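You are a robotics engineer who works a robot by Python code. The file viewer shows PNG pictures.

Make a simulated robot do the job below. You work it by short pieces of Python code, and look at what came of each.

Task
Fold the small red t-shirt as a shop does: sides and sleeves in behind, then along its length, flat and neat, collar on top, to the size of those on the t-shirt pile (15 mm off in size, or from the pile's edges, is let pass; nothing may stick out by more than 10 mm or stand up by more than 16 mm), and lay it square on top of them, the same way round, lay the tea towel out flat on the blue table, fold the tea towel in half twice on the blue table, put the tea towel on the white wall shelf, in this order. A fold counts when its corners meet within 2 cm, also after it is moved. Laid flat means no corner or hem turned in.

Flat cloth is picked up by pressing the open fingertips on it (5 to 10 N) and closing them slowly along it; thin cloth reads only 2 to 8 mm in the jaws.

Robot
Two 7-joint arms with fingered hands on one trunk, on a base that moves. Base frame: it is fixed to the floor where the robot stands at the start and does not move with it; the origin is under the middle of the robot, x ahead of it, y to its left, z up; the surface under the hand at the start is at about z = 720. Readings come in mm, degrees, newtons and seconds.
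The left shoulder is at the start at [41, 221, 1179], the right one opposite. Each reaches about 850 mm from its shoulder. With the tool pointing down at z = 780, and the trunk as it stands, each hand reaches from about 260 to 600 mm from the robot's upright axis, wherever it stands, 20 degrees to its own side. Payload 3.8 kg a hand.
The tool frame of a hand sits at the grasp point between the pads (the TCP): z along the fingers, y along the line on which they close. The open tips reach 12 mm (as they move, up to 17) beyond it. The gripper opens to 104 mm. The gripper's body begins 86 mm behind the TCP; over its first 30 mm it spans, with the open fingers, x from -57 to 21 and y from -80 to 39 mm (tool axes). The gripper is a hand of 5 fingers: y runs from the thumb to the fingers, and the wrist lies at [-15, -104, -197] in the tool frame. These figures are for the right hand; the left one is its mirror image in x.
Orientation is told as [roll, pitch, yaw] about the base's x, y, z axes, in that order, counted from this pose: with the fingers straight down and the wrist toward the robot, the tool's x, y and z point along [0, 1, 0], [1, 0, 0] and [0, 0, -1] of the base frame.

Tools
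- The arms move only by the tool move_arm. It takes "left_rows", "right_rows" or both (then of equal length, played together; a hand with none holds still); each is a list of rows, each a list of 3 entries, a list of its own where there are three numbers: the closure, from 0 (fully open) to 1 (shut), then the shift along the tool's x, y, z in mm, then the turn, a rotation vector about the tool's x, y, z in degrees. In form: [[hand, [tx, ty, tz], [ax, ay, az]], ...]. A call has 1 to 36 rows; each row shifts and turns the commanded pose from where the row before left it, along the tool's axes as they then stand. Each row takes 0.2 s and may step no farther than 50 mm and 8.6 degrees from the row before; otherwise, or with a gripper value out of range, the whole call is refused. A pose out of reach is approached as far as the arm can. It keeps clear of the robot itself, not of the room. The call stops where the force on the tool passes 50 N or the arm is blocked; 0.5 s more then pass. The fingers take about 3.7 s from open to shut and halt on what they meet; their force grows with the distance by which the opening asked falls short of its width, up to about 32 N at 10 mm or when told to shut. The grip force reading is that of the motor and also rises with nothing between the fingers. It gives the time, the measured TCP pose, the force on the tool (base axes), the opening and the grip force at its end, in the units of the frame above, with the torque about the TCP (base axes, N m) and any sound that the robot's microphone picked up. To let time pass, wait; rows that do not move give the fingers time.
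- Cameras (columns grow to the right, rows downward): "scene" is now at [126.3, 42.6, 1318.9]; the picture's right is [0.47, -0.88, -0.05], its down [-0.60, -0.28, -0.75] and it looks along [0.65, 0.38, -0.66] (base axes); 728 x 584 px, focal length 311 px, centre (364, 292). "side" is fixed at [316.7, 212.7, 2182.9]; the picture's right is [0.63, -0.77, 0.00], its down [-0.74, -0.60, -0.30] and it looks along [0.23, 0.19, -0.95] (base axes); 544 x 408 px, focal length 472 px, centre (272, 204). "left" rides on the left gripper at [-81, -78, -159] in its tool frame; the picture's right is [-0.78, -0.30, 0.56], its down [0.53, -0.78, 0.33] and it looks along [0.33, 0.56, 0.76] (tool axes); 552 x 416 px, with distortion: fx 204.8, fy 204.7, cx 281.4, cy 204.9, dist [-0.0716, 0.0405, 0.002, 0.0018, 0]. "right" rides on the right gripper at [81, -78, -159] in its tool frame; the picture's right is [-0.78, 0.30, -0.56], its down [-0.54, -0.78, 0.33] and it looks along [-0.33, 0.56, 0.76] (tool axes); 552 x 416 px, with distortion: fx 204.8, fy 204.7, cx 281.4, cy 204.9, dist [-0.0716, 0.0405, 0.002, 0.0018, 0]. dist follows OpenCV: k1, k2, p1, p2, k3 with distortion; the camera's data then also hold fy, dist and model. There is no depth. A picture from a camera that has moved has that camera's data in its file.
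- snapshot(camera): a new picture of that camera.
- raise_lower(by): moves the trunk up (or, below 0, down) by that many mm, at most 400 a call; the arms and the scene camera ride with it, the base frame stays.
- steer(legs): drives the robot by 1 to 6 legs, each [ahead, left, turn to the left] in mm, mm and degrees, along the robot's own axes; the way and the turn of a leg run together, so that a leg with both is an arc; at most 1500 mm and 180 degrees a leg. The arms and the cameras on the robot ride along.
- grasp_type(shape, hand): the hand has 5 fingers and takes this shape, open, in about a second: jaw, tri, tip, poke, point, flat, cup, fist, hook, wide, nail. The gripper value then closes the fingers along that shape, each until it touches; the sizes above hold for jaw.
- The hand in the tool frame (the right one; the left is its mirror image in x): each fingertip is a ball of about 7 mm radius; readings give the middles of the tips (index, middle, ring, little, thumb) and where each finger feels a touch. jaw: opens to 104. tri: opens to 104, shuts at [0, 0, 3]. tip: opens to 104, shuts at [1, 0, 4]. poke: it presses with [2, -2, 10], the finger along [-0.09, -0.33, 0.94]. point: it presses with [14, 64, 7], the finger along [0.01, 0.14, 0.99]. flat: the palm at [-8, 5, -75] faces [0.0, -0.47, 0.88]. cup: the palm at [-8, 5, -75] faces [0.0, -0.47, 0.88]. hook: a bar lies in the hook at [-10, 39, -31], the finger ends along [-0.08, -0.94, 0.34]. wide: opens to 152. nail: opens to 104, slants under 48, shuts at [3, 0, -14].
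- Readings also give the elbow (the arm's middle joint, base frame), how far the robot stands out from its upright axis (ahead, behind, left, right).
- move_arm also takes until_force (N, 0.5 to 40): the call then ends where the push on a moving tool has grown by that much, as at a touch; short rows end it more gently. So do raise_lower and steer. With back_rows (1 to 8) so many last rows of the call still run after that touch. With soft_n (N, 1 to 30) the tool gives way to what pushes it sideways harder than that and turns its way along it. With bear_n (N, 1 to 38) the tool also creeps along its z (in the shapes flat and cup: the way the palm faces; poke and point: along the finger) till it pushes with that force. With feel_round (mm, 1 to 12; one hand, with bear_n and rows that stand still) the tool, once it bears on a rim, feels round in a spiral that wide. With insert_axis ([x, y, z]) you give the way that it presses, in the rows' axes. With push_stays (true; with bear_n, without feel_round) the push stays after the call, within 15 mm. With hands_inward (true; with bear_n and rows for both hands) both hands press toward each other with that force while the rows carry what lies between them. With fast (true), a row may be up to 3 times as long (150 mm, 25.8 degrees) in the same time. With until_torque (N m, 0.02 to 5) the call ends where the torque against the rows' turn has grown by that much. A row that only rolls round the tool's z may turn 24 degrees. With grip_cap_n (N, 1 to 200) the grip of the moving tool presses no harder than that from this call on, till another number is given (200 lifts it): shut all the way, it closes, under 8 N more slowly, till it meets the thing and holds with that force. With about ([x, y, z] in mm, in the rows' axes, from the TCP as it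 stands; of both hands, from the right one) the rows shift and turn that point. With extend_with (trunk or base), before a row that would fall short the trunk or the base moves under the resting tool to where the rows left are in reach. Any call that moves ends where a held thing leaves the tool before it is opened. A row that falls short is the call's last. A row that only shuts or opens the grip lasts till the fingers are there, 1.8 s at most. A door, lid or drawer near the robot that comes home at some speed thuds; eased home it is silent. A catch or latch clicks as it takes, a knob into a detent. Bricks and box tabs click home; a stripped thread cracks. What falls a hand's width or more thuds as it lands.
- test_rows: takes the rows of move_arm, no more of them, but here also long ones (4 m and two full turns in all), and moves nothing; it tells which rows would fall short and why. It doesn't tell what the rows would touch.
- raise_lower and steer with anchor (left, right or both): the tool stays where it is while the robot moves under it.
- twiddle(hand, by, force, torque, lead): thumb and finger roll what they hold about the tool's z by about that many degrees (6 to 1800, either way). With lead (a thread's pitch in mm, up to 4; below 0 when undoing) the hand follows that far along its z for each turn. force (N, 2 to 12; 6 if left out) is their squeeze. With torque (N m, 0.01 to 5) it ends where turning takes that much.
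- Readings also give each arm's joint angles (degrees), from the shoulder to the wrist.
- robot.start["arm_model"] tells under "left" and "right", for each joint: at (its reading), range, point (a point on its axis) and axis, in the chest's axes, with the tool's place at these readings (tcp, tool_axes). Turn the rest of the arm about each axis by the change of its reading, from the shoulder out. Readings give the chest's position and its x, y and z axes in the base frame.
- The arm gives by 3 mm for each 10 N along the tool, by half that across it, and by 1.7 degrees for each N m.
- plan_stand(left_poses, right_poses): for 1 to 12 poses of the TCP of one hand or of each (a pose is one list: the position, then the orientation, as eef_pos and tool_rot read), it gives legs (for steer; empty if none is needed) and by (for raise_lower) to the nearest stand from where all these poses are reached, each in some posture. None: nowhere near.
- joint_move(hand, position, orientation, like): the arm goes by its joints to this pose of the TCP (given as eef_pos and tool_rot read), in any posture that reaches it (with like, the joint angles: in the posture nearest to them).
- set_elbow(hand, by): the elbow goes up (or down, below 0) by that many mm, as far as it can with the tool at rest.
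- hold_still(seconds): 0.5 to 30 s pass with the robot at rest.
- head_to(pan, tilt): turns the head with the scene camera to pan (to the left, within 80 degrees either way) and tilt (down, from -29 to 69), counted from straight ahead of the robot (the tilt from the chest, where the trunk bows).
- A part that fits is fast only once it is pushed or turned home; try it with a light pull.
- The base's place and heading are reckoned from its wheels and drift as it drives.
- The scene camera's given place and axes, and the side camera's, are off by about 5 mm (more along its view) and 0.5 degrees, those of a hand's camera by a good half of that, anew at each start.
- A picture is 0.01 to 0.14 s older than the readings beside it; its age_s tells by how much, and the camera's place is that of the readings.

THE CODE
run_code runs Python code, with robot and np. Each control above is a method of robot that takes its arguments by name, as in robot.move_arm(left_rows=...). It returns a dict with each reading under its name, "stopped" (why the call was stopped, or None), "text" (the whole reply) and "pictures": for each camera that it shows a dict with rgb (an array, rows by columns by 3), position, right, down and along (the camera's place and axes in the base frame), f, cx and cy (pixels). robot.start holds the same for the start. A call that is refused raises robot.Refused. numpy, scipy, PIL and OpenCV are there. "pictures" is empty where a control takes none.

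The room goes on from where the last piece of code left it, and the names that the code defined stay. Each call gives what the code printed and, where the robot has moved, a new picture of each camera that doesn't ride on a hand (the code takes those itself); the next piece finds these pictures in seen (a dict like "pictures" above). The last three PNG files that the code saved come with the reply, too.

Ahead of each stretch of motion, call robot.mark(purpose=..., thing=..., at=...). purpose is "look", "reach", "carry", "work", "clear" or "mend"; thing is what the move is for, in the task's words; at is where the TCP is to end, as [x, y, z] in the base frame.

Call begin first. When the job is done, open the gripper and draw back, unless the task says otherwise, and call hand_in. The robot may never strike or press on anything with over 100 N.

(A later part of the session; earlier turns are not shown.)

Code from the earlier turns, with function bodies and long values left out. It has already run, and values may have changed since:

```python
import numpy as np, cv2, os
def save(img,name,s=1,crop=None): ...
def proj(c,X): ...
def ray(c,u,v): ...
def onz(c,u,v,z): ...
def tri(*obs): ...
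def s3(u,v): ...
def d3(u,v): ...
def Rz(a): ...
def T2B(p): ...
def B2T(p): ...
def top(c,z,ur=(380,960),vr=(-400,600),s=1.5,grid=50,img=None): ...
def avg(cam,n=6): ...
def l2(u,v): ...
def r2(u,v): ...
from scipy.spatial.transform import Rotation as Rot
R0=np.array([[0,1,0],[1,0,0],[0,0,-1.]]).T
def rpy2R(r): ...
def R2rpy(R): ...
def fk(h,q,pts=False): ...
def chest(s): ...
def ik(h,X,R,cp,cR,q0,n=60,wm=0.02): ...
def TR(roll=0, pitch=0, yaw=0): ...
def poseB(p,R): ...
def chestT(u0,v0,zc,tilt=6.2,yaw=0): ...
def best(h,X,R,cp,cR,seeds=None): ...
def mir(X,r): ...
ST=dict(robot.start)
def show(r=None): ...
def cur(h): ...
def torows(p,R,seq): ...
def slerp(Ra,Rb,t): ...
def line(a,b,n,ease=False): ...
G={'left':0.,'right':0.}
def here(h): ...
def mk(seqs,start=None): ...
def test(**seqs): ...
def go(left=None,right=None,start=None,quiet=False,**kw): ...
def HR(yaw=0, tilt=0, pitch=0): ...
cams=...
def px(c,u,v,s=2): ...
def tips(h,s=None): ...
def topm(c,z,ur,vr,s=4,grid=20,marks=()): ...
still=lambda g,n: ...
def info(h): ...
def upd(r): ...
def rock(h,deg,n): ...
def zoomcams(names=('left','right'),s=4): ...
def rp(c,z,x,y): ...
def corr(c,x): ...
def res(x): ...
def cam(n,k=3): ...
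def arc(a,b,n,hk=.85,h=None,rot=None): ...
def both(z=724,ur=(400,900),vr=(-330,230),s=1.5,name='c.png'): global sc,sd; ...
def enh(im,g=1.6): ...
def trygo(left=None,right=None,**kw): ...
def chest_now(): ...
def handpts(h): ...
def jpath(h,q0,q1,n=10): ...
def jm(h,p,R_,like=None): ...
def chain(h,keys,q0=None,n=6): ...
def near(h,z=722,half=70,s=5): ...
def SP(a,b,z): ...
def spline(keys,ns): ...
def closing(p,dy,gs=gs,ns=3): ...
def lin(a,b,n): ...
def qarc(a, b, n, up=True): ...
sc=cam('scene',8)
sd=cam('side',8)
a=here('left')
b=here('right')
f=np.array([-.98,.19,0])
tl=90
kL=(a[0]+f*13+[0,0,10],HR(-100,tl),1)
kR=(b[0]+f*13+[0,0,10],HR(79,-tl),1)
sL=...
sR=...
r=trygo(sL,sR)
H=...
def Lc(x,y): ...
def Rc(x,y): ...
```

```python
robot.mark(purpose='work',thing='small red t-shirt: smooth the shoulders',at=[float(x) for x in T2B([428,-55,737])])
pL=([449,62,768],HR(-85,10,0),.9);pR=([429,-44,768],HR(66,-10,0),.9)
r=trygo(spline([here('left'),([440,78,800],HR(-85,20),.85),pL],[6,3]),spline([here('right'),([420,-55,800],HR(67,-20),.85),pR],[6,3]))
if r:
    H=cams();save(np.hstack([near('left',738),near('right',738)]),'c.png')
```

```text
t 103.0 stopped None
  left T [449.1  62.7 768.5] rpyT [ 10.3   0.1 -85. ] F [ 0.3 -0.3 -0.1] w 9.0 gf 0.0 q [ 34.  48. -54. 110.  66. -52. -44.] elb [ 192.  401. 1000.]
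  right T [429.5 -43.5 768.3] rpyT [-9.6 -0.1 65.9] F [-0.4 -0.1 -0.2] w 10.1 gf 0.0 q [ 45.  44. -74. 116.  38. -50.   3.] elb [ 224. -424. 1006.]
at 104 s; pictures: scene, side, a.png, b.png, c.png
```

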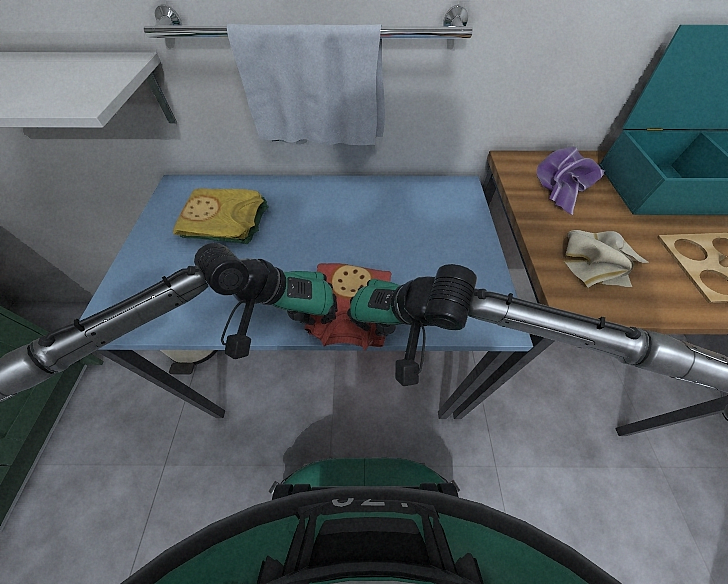

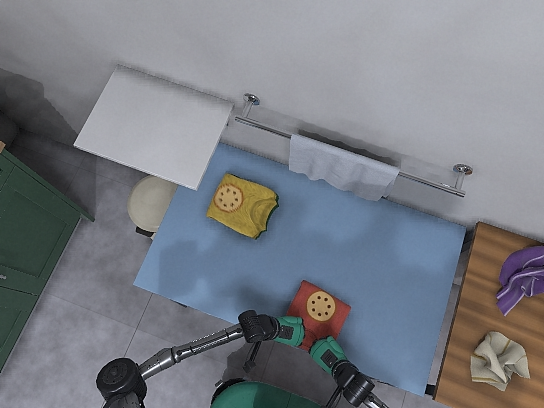

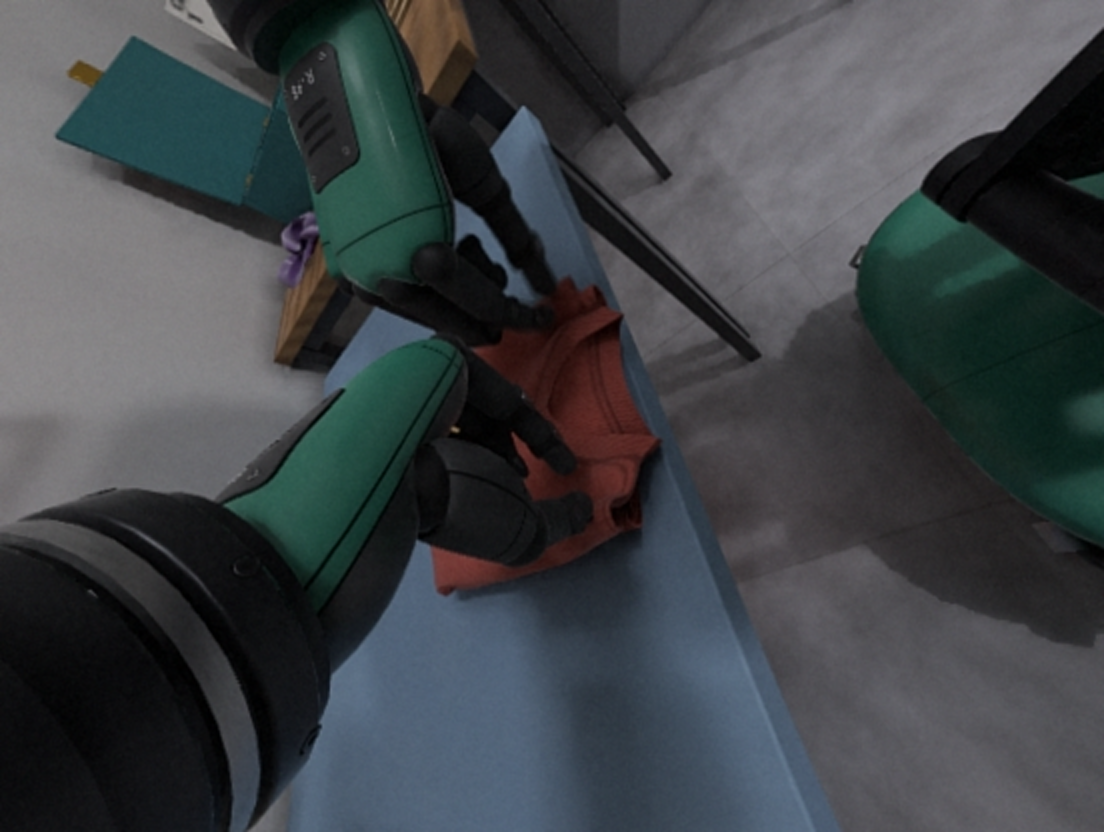

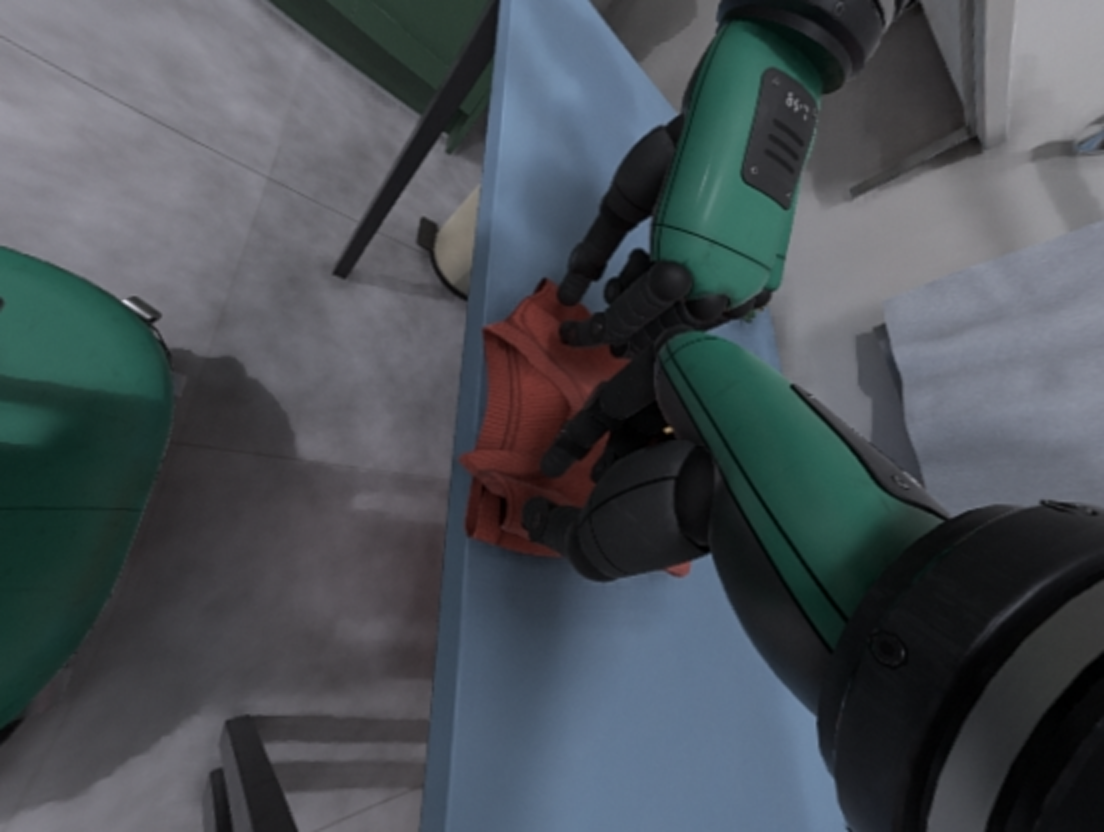

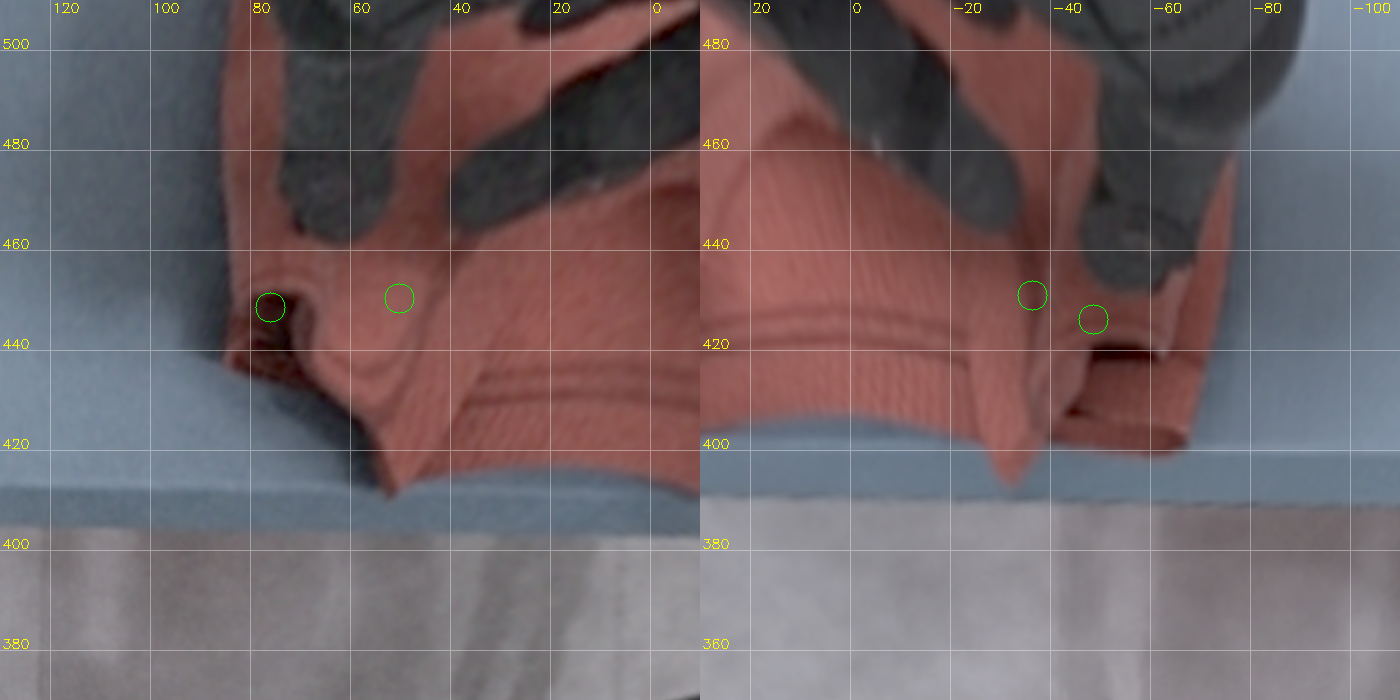

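```python
a=here('left');b=here('right')
sL=spline([a,([450,64,752],a[1],1),([451,70,742],a[1],1)],[3,3]);sR=spline([b,([427,-45,750],b[1],1),([426,-52,738],b[1],1)],[3,3])
sL=[(p,R_,1) for p,R_,g in sL];sR=[(p,R_,1) for p,R_,g in sR]
r=go(sL,sR,quiet=True)
a=here('left');b=here('right')
eL=(a[0]+[1.5,8,-1],a[1],1);eR=(b[0]+[-2,-10,-1],b[1],1)
r=go(lin(a,eL,5)+[eL]*3,lin(b,eR,5)+[eR]*3,bear_n=3);info('left');info('right')
a=here('left');b=here('right')
robot.mark(purpose='clear',thing='small red t-shirt',at=[float(x) for x in T2B([400,-170,810])])
r=trygo(spline([a,(a[0]+[0,3,20],a[1],1),([440,125,810],HR(-88,15),1)],[2,4]),spline([b,(b[0]+[0,-3,20],b[1],1),([400,-150,810],HR(52,-15),1)],[2,4]))
H=cams();both(735,(380,660),(-130,150),3,'c.png')
```

```text
t 107.6 stopped None
  left T [453.4  77.5 733.4] rpyT [ 10.5   0.1 -85. ] F [ 0.2 -0.4  1.8] w 0.0 gf 31.9 q [ 32.  48. -55. 104.  68. -48. -51.] elb [186. 399. 995.]
  right T [425.2 -63.3 727.5] rpyT [-9.7 -0.1 65.9] F [-0.6  0.3  1.8] w 0.0 gf 32.0 q [ 42.  45. -75. 112.  36. -43.   1.] elb [ 209. -431. 1001.]
  left Ftool [ 0.5  0.4 -1.7] Mtool [ 0.004 -0.009  0.001] tips [[-6.6, -21.7, -8.6], [5.2, 16.1, -6.1]] tipz [740.7 740.3] touch None
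  right Ftool [ 0.4  0.  -1.9] Mtool [-0.013 -0.079  0.022] tips [[4.2, -12.7, -4.3], [-6.8, 11.0, -4.6]] tipz [731.  733.2] touch None
t 109.2 stopped None
  left T [440.3 125.5 809.6] rpyT [ 14.8  -0.2 -88.1] F [ 0.5 -0.4 -0.2] w 0.0 gf 3.0 q [ 31.  63. -48. 118.  78. -49. -54.] elb [ 159.  449. 1049.]
  right T [ 400.2 -149.8  810. ] rpyT [-15.2  -0.1  51.9] F [0.1 0.2 0.3] w 0.0 gf 3.5 q [ 36.  65. -66. 135.  25. -52.  20.] elb [ 155. -497. 1059.]
at 111 s; pictures: scene, side, a.png, b.png, c.png
```

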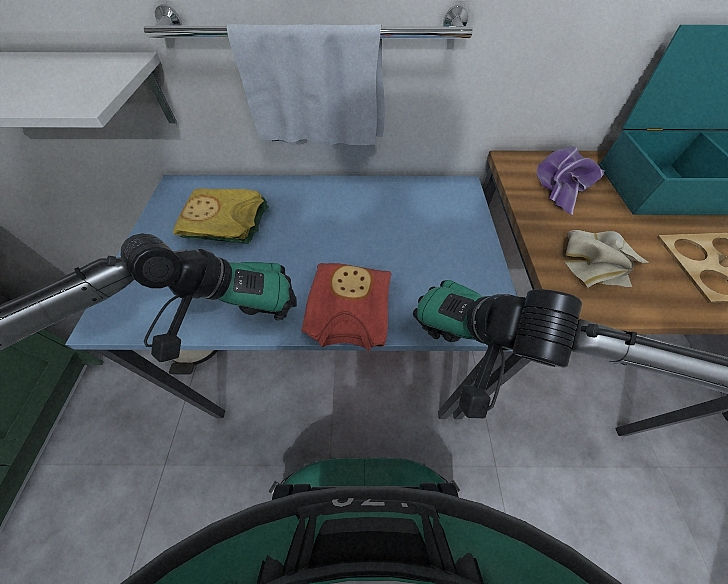

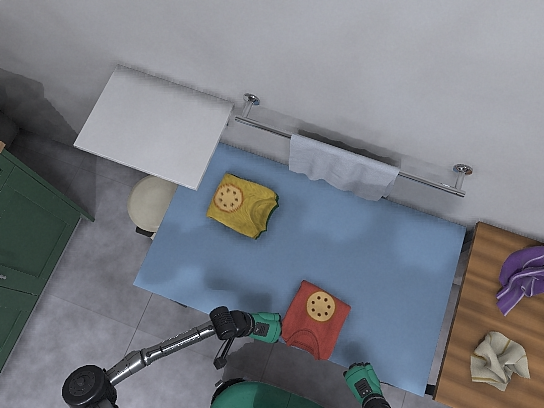

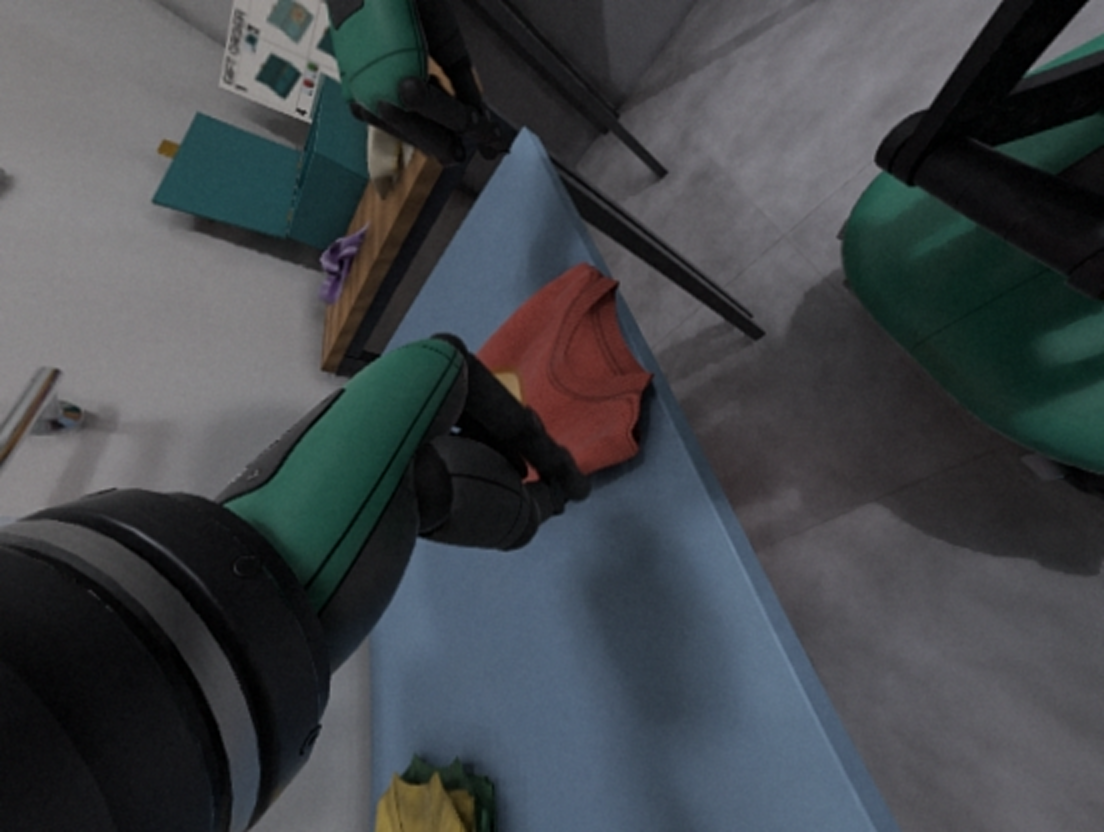

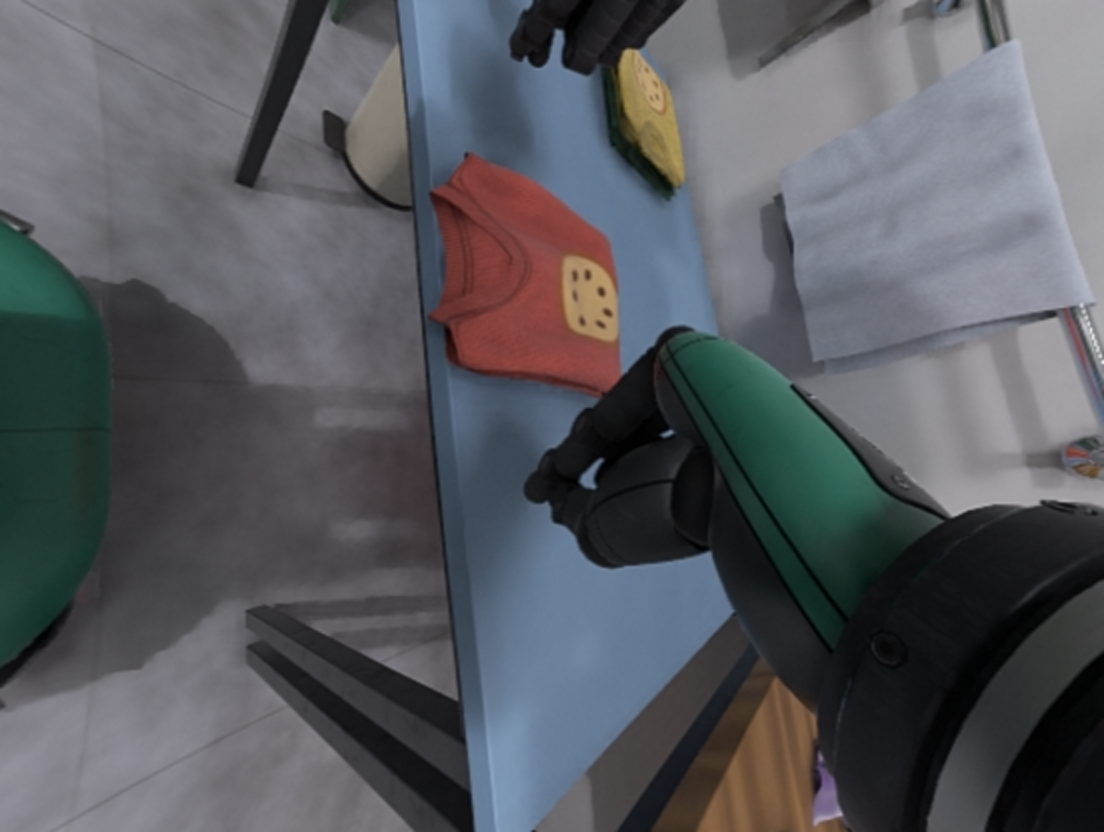

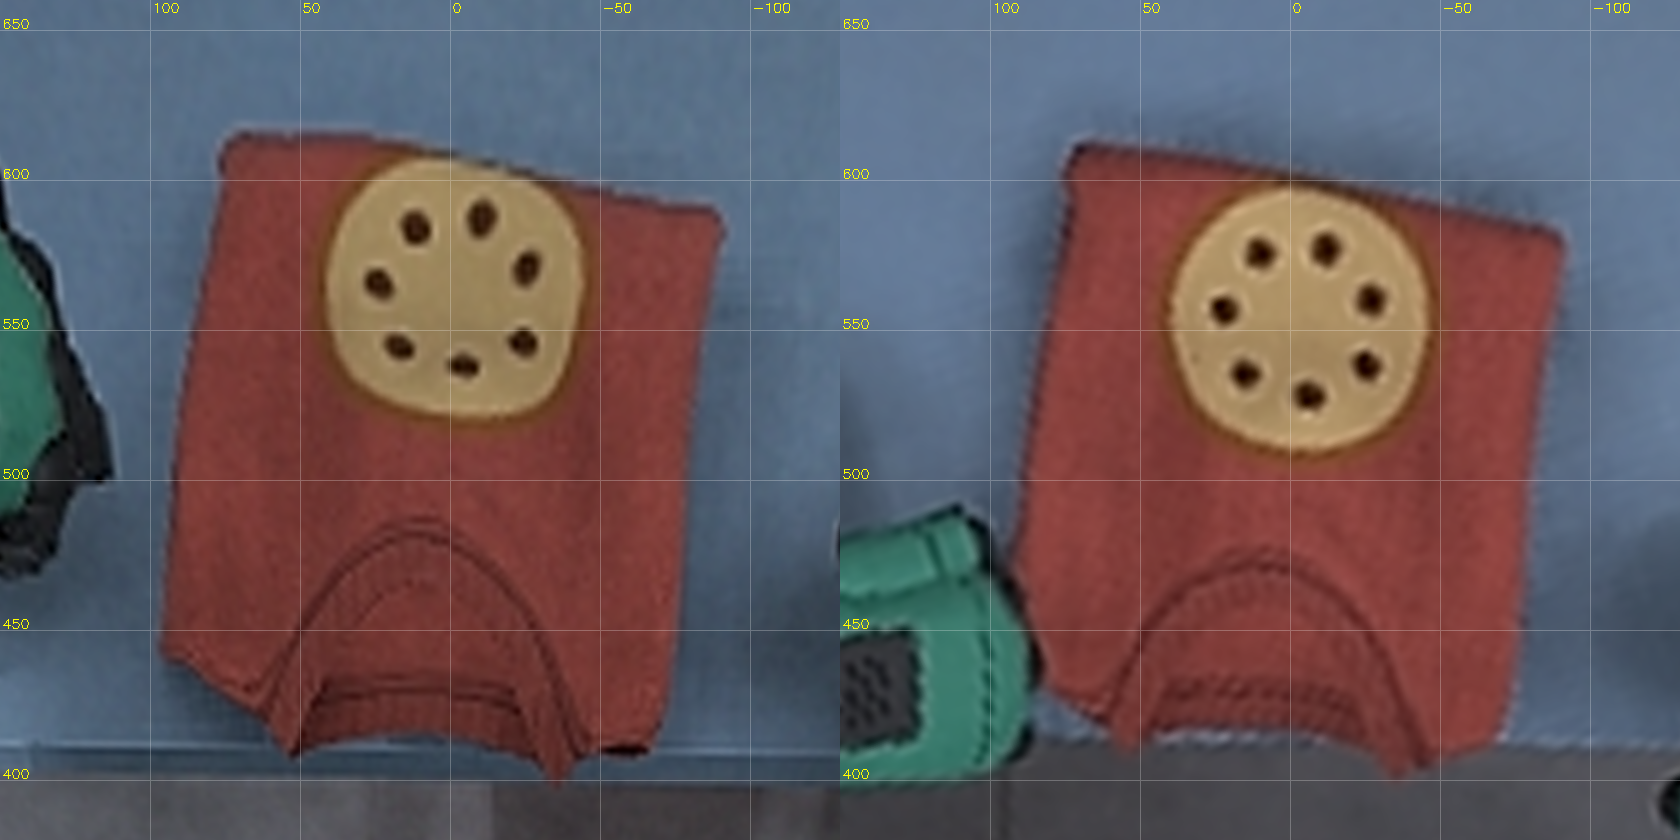

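```python
robot.mark(purpose='reach',thing='small red t-shirt: folded pack',at=[float(x) for x in T2B([500,10,700])])
r=upd(robot.grasp_type(shape='flat',hand='left'));G['left']=0.;print(r['left_fingertips'])
n_=np.array([0,-.47,.883]);t_=np.array([0,.883,.47]);palm=np.array([8,5,-75.])
for p in np.array(r['left_fingertips']): print('x',p[0],'along',((p-palm)@t_).round(1),'below palm plane',((p-palm)@n_).round(1))
for p in ([15,-104,-197],[-81,-78,-159]): print((np.array(p)-palm)@t_,(np.array(p)-palm)@n_)
H=cams(('left','right'))
```

```text
[[-14.0, 93.0, -21.2], [11.3, 99.6, -12.1], [33.2, 91.9, -19.6], [54.5, 67.2, -27.8], [-40.5, 53.9, -46.6]]
x -14.0 along 103.0 below palm plane 6.1
x 11.3 along 113.1 below palm plane 11.1
x 33.2 along 102.8 below palm plane 8.1
x 54.5 along 77.1 below palm plane 12.4
x -40.5 along 56.5 below palm plane 2.1
-153.587 -56.496
-112.769 -35.162
at 111 s; pictures: scene, side, a.png, b.png
```

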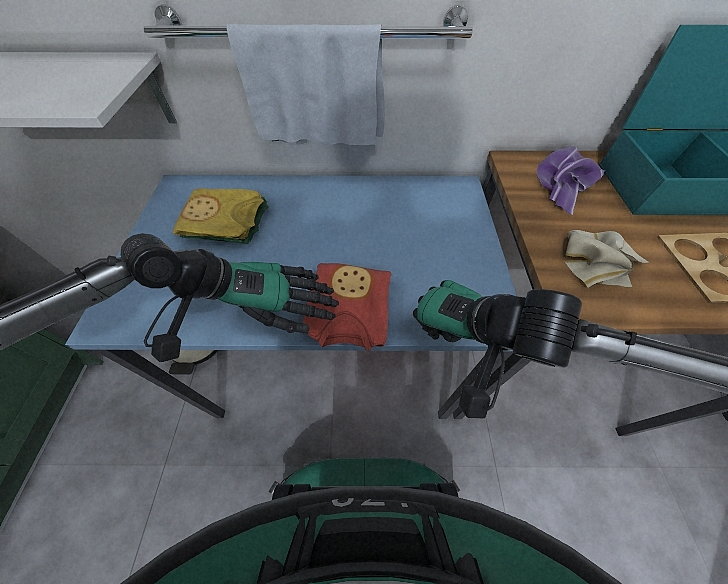

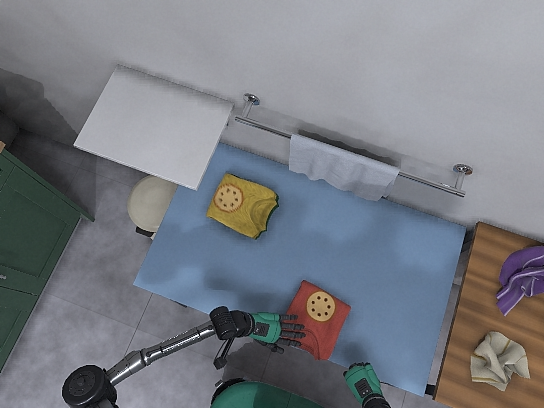

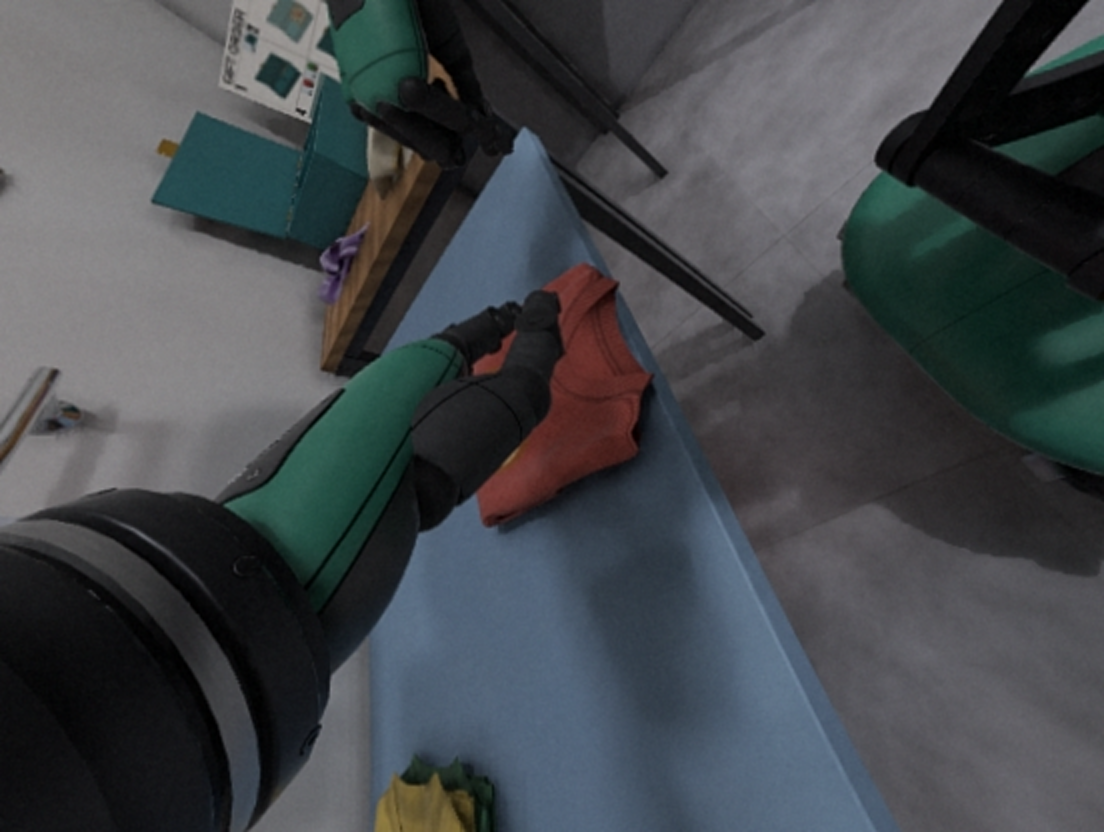

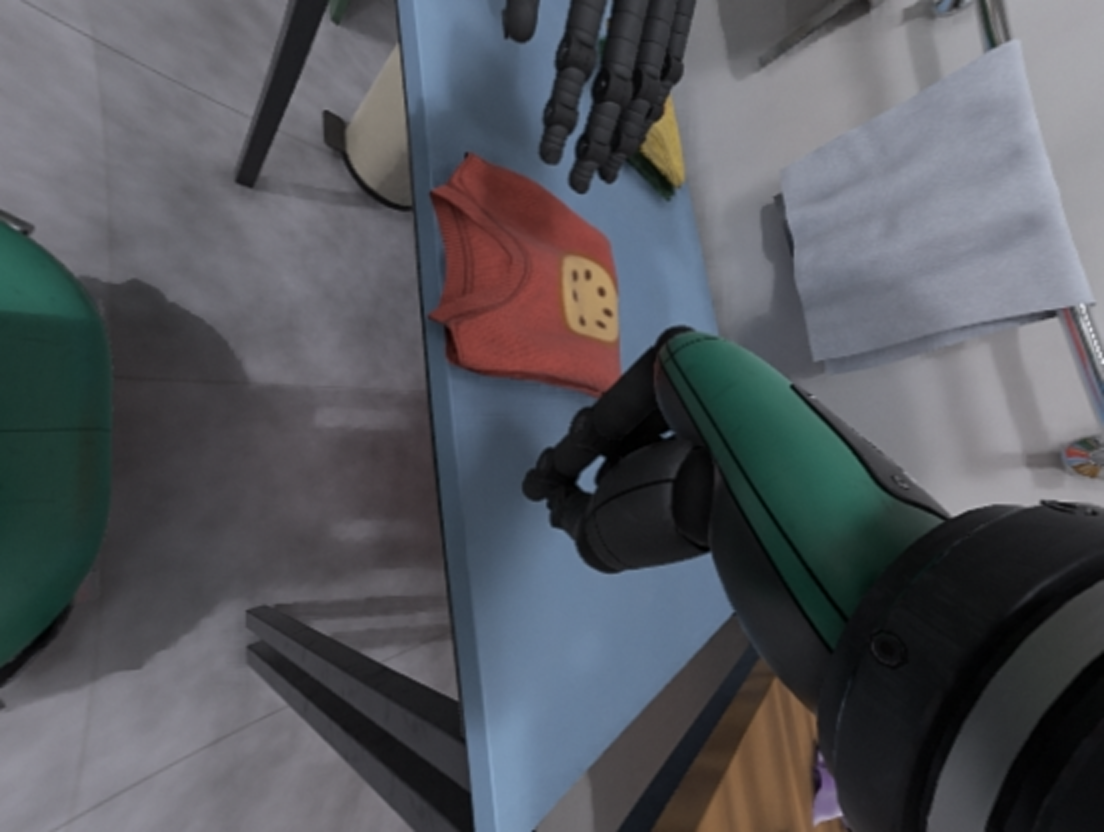

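```python
def FH(c,yaw,zpalm,back=60,xo=-20,h='left',pitch=31,roll=3):
    s=1 if h=='left' else -1
    R_=HR(yaw,s*roll,0);R_=Rz(np.radians(yaw))@Rot.from_euler('x',s*roll,degrees=True).as_matrix()@Rot.from_euler('y',-pitch,degrees=True).as_matrix()@R0
    fw=np.array([np.cos(np.radians(yaw)),np.sin(np.radians(yaw)),0]);lf=np.array([-fw[1],fw[0],0])
    pp=np.r_[c[:2],zpalm]-fw*back-lf*xo*s
    return (pp-R_@(palm*[s,1,1]),R_,0.)
c0=np.array([501,5.]);c1=np.array([464,-10.])
k=FH(c0,-97.5,742);ft=np.array(ST['left_fingertips']);print((k[0]+ft@k[1].T).round(1),(k[0]+k[1]@[15,-104,-197]).round(),(k[0]+k[1]@[-81,-78,-159]).round())
sL=spline([here('left'),FH(c0+[-8,15],-96,800),FH(c0,-97.5,768)],[7,3])
wR=([350,-250,800],HR(30,0,40),.6)
sR=spline([here('right'),wR],[10])
def turn(z,n=20):
    o=[]
    for i in range(1,n+1):
        t=i/n;te=t*t*(3-2*t)*.6+.4*t;tt=te**1.6
        o.append(FH(c0*(1-tt)+c1*tt,-97.5+97*te,z))
    return o
tn=turn(742)
print(robot.test_rows(**mk(dict(left=sL+[FH(c0,-97.5,742)]+tn,right=sR+[sR[-1]]*21)))['text'][:500])
```

```text
[[493.5 -37.5 740.1]
 [517.4 -51.1 737. ]
 [540.3 -43.6 740.6]
 [565.  -21.2 736. ]
 [473.2  12.1 740.3]] [553. 216. 791.] [454. 187. 767.]
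every row is in reach
left fingertips at the last pose, as now bent (base frame): [[483.0, 156.0, 740.0], [483.0, 183.0, 737.0], [467.0, 201.0, 740.0], [436.0, 214.0, 737.0], [447.0, 117.0, 741.0]]
right fingertips at the last pose, as now bent (base frame): [[407.0, -117.0, 797.0], [395.0, -153.0, 839.0], [403.0, -170.0, 843.0], [410.0, -181.0, 847.0], [416.0, -126.0, 801.0]]
at 111 s; pictures: scene, side
```

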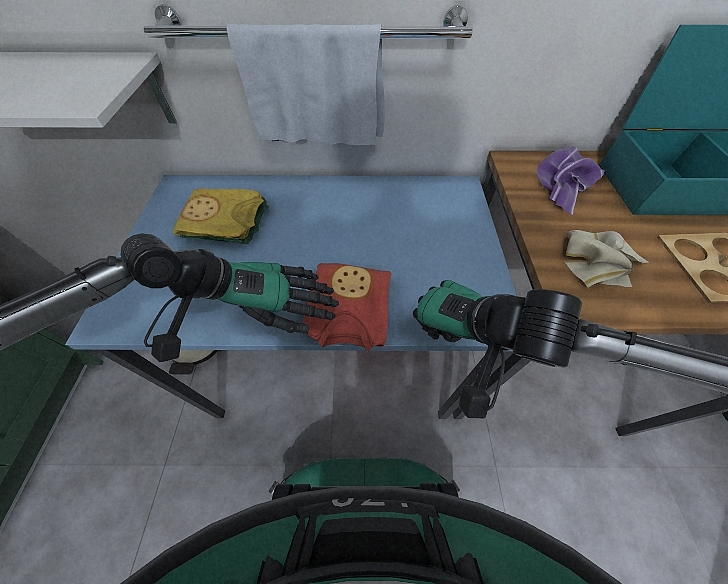

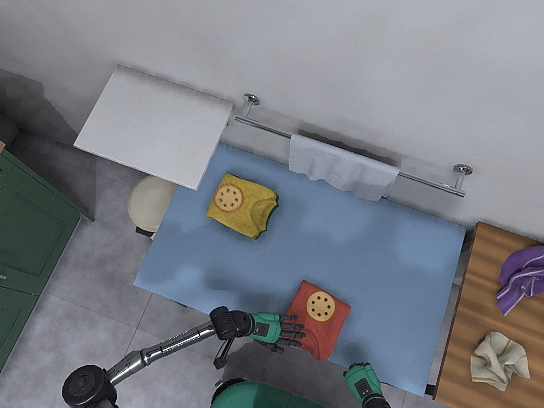

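```python
r=go(sL,sR,quiet=True)
robot.mark(purpose='work',thing='small red t-shirt: pat and turn the pack',at=[float(x) for x in T2B(tn[-1][0])])
a=here('left');k=FH(c0,-97.5,750)
r=go(lin(a,k,3)+[k]*5,bear_n=7);info('left');print(tips('left').round(1))
H=cams();both(735,(380,660),(-130,150),3,'c.png')
```

```text
t 116.2 stopped None
  left T [520.9  27.  673.8] rpyT [  3.6 -31.  -99.4] F [-1.2 -0.3  6.2] w 0.0 gf 0.1 q [  48.   11.  -44.   25.  113.  -78. -122.] elb [284. 234. 976.]
  right T [ 349.3 -249.8  800.3] rpyT [ -0.  -39.8  29.9] F [-0.2  0.4  0.2] w 39.0 gf 0.0 q [ -4.  90. -60. 126. -98. -46. 149.] elb [  81. -535. 1151.]
  left Ftool [-0.8  3.6 -5.1] Mtool [ 0.108 -0.071 -0.036] tips [[-11.3, 94.5, -22.7], [-41.3, 57.4, -46.8]] tipz [741.3 741.2] touch None
[[497.  -39.7 741.3]
 [517.7 -53.1 745.7]
 [540.4 -46.7 747.2]
 [564.3 -25.  746.5]
 [473.    8.  741.2]]
at 117 s; pictures: scene, side, a.png, b.png, c.png
```

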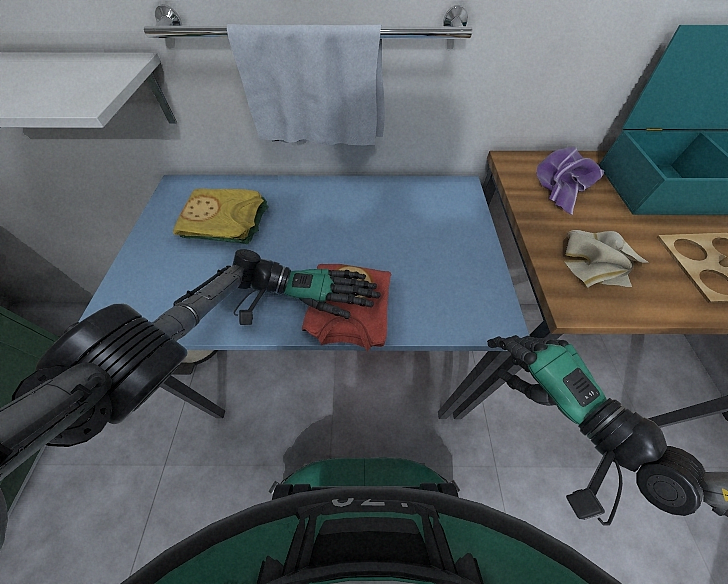

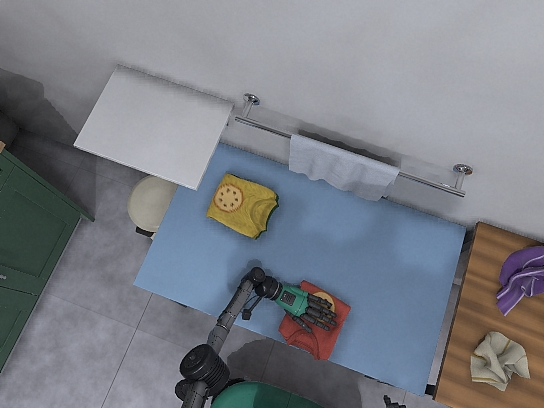

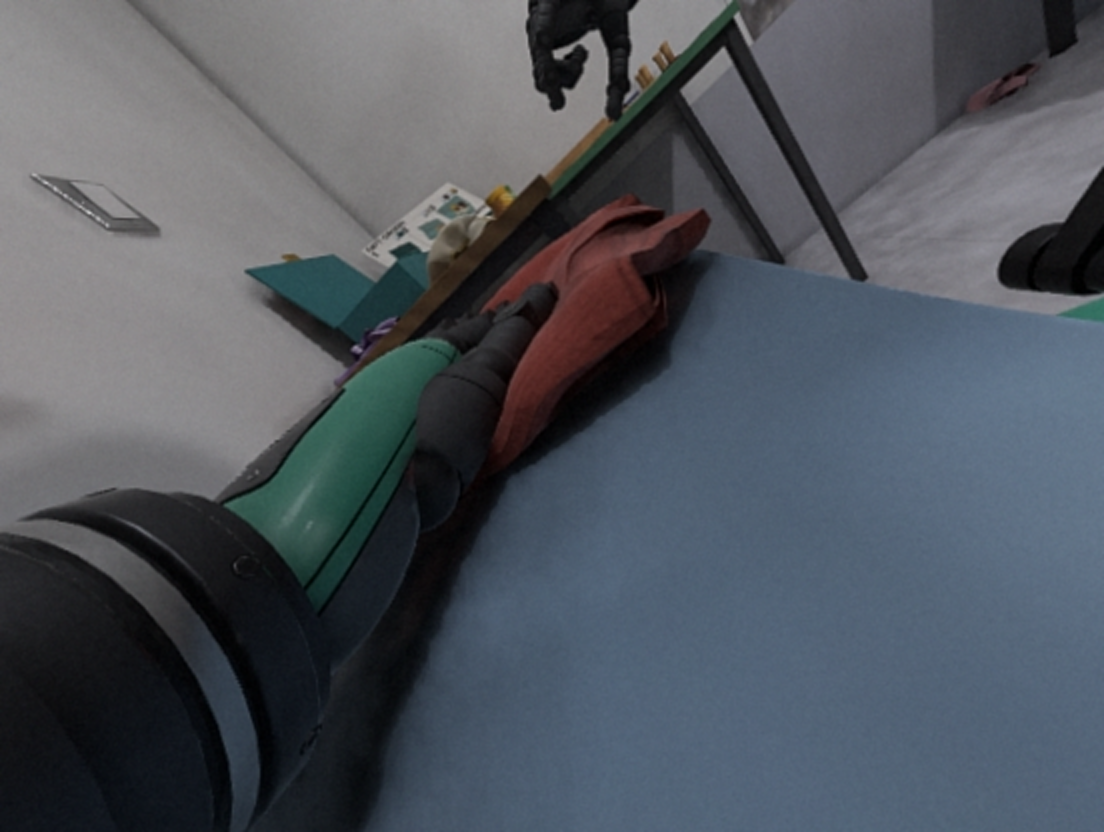

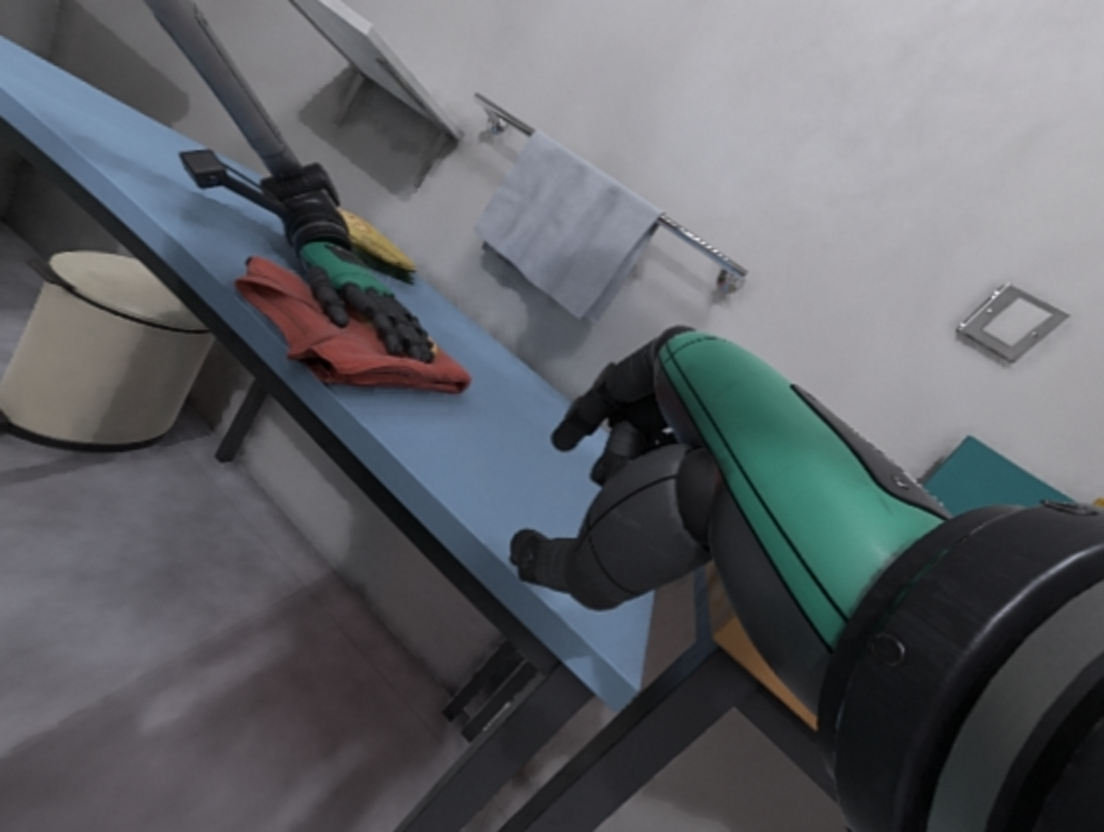

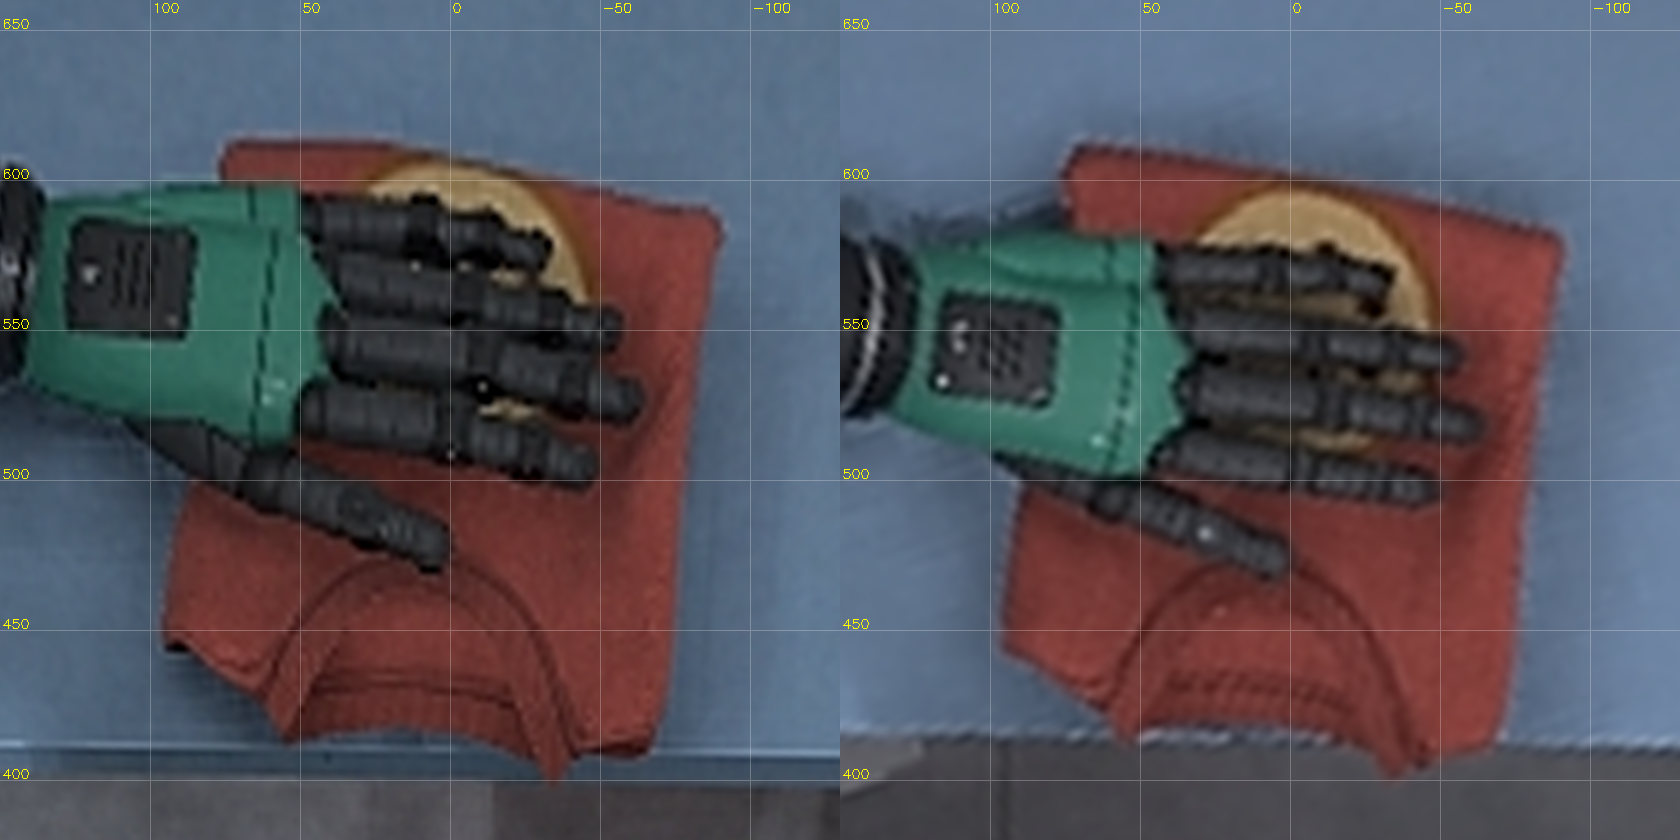

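```python
p,R_=cur('left');zp=(p+R_@palm)[2];print(zp)
tn=turn(zp,22)
r=trygo(tn,bear_n=5);info('left')
H=cams();both(735,(340,620),(-150,130),3,'c.png')
```

```text
740.9664569782839
t 122.1 stopped None
  left T [438.6   5.6 673.1] rpyT [  3.3 -31.3  -2.4] F [0.5 0.2 5.3] w 0.0 gf 0.1 q [  6.  22. -61.  94. 117.  58. -89.] elb [ 89. 284. 899.]
  right T [ 349.4 -249.7  800.4] rpyT [ -0.  -39.8  29.9] F [-0.3  0.2  0. ] w 39.0 gf 0.0 q [ -4.  90. -60. 126. -98. -46. 149.] elb [  81. -535. 1151.]
  left Ftool [ 0.4  3.2 -4.3] Mtool [ 0.048 -0.105 -0.143] tips [[-12.2, 96.9, -25.1], [-34.6, 57.5, -47.4]] tipz [744.3 741.7] touch None
at 124 s; pictures: scene, side, a.png, b.png, c.png
```

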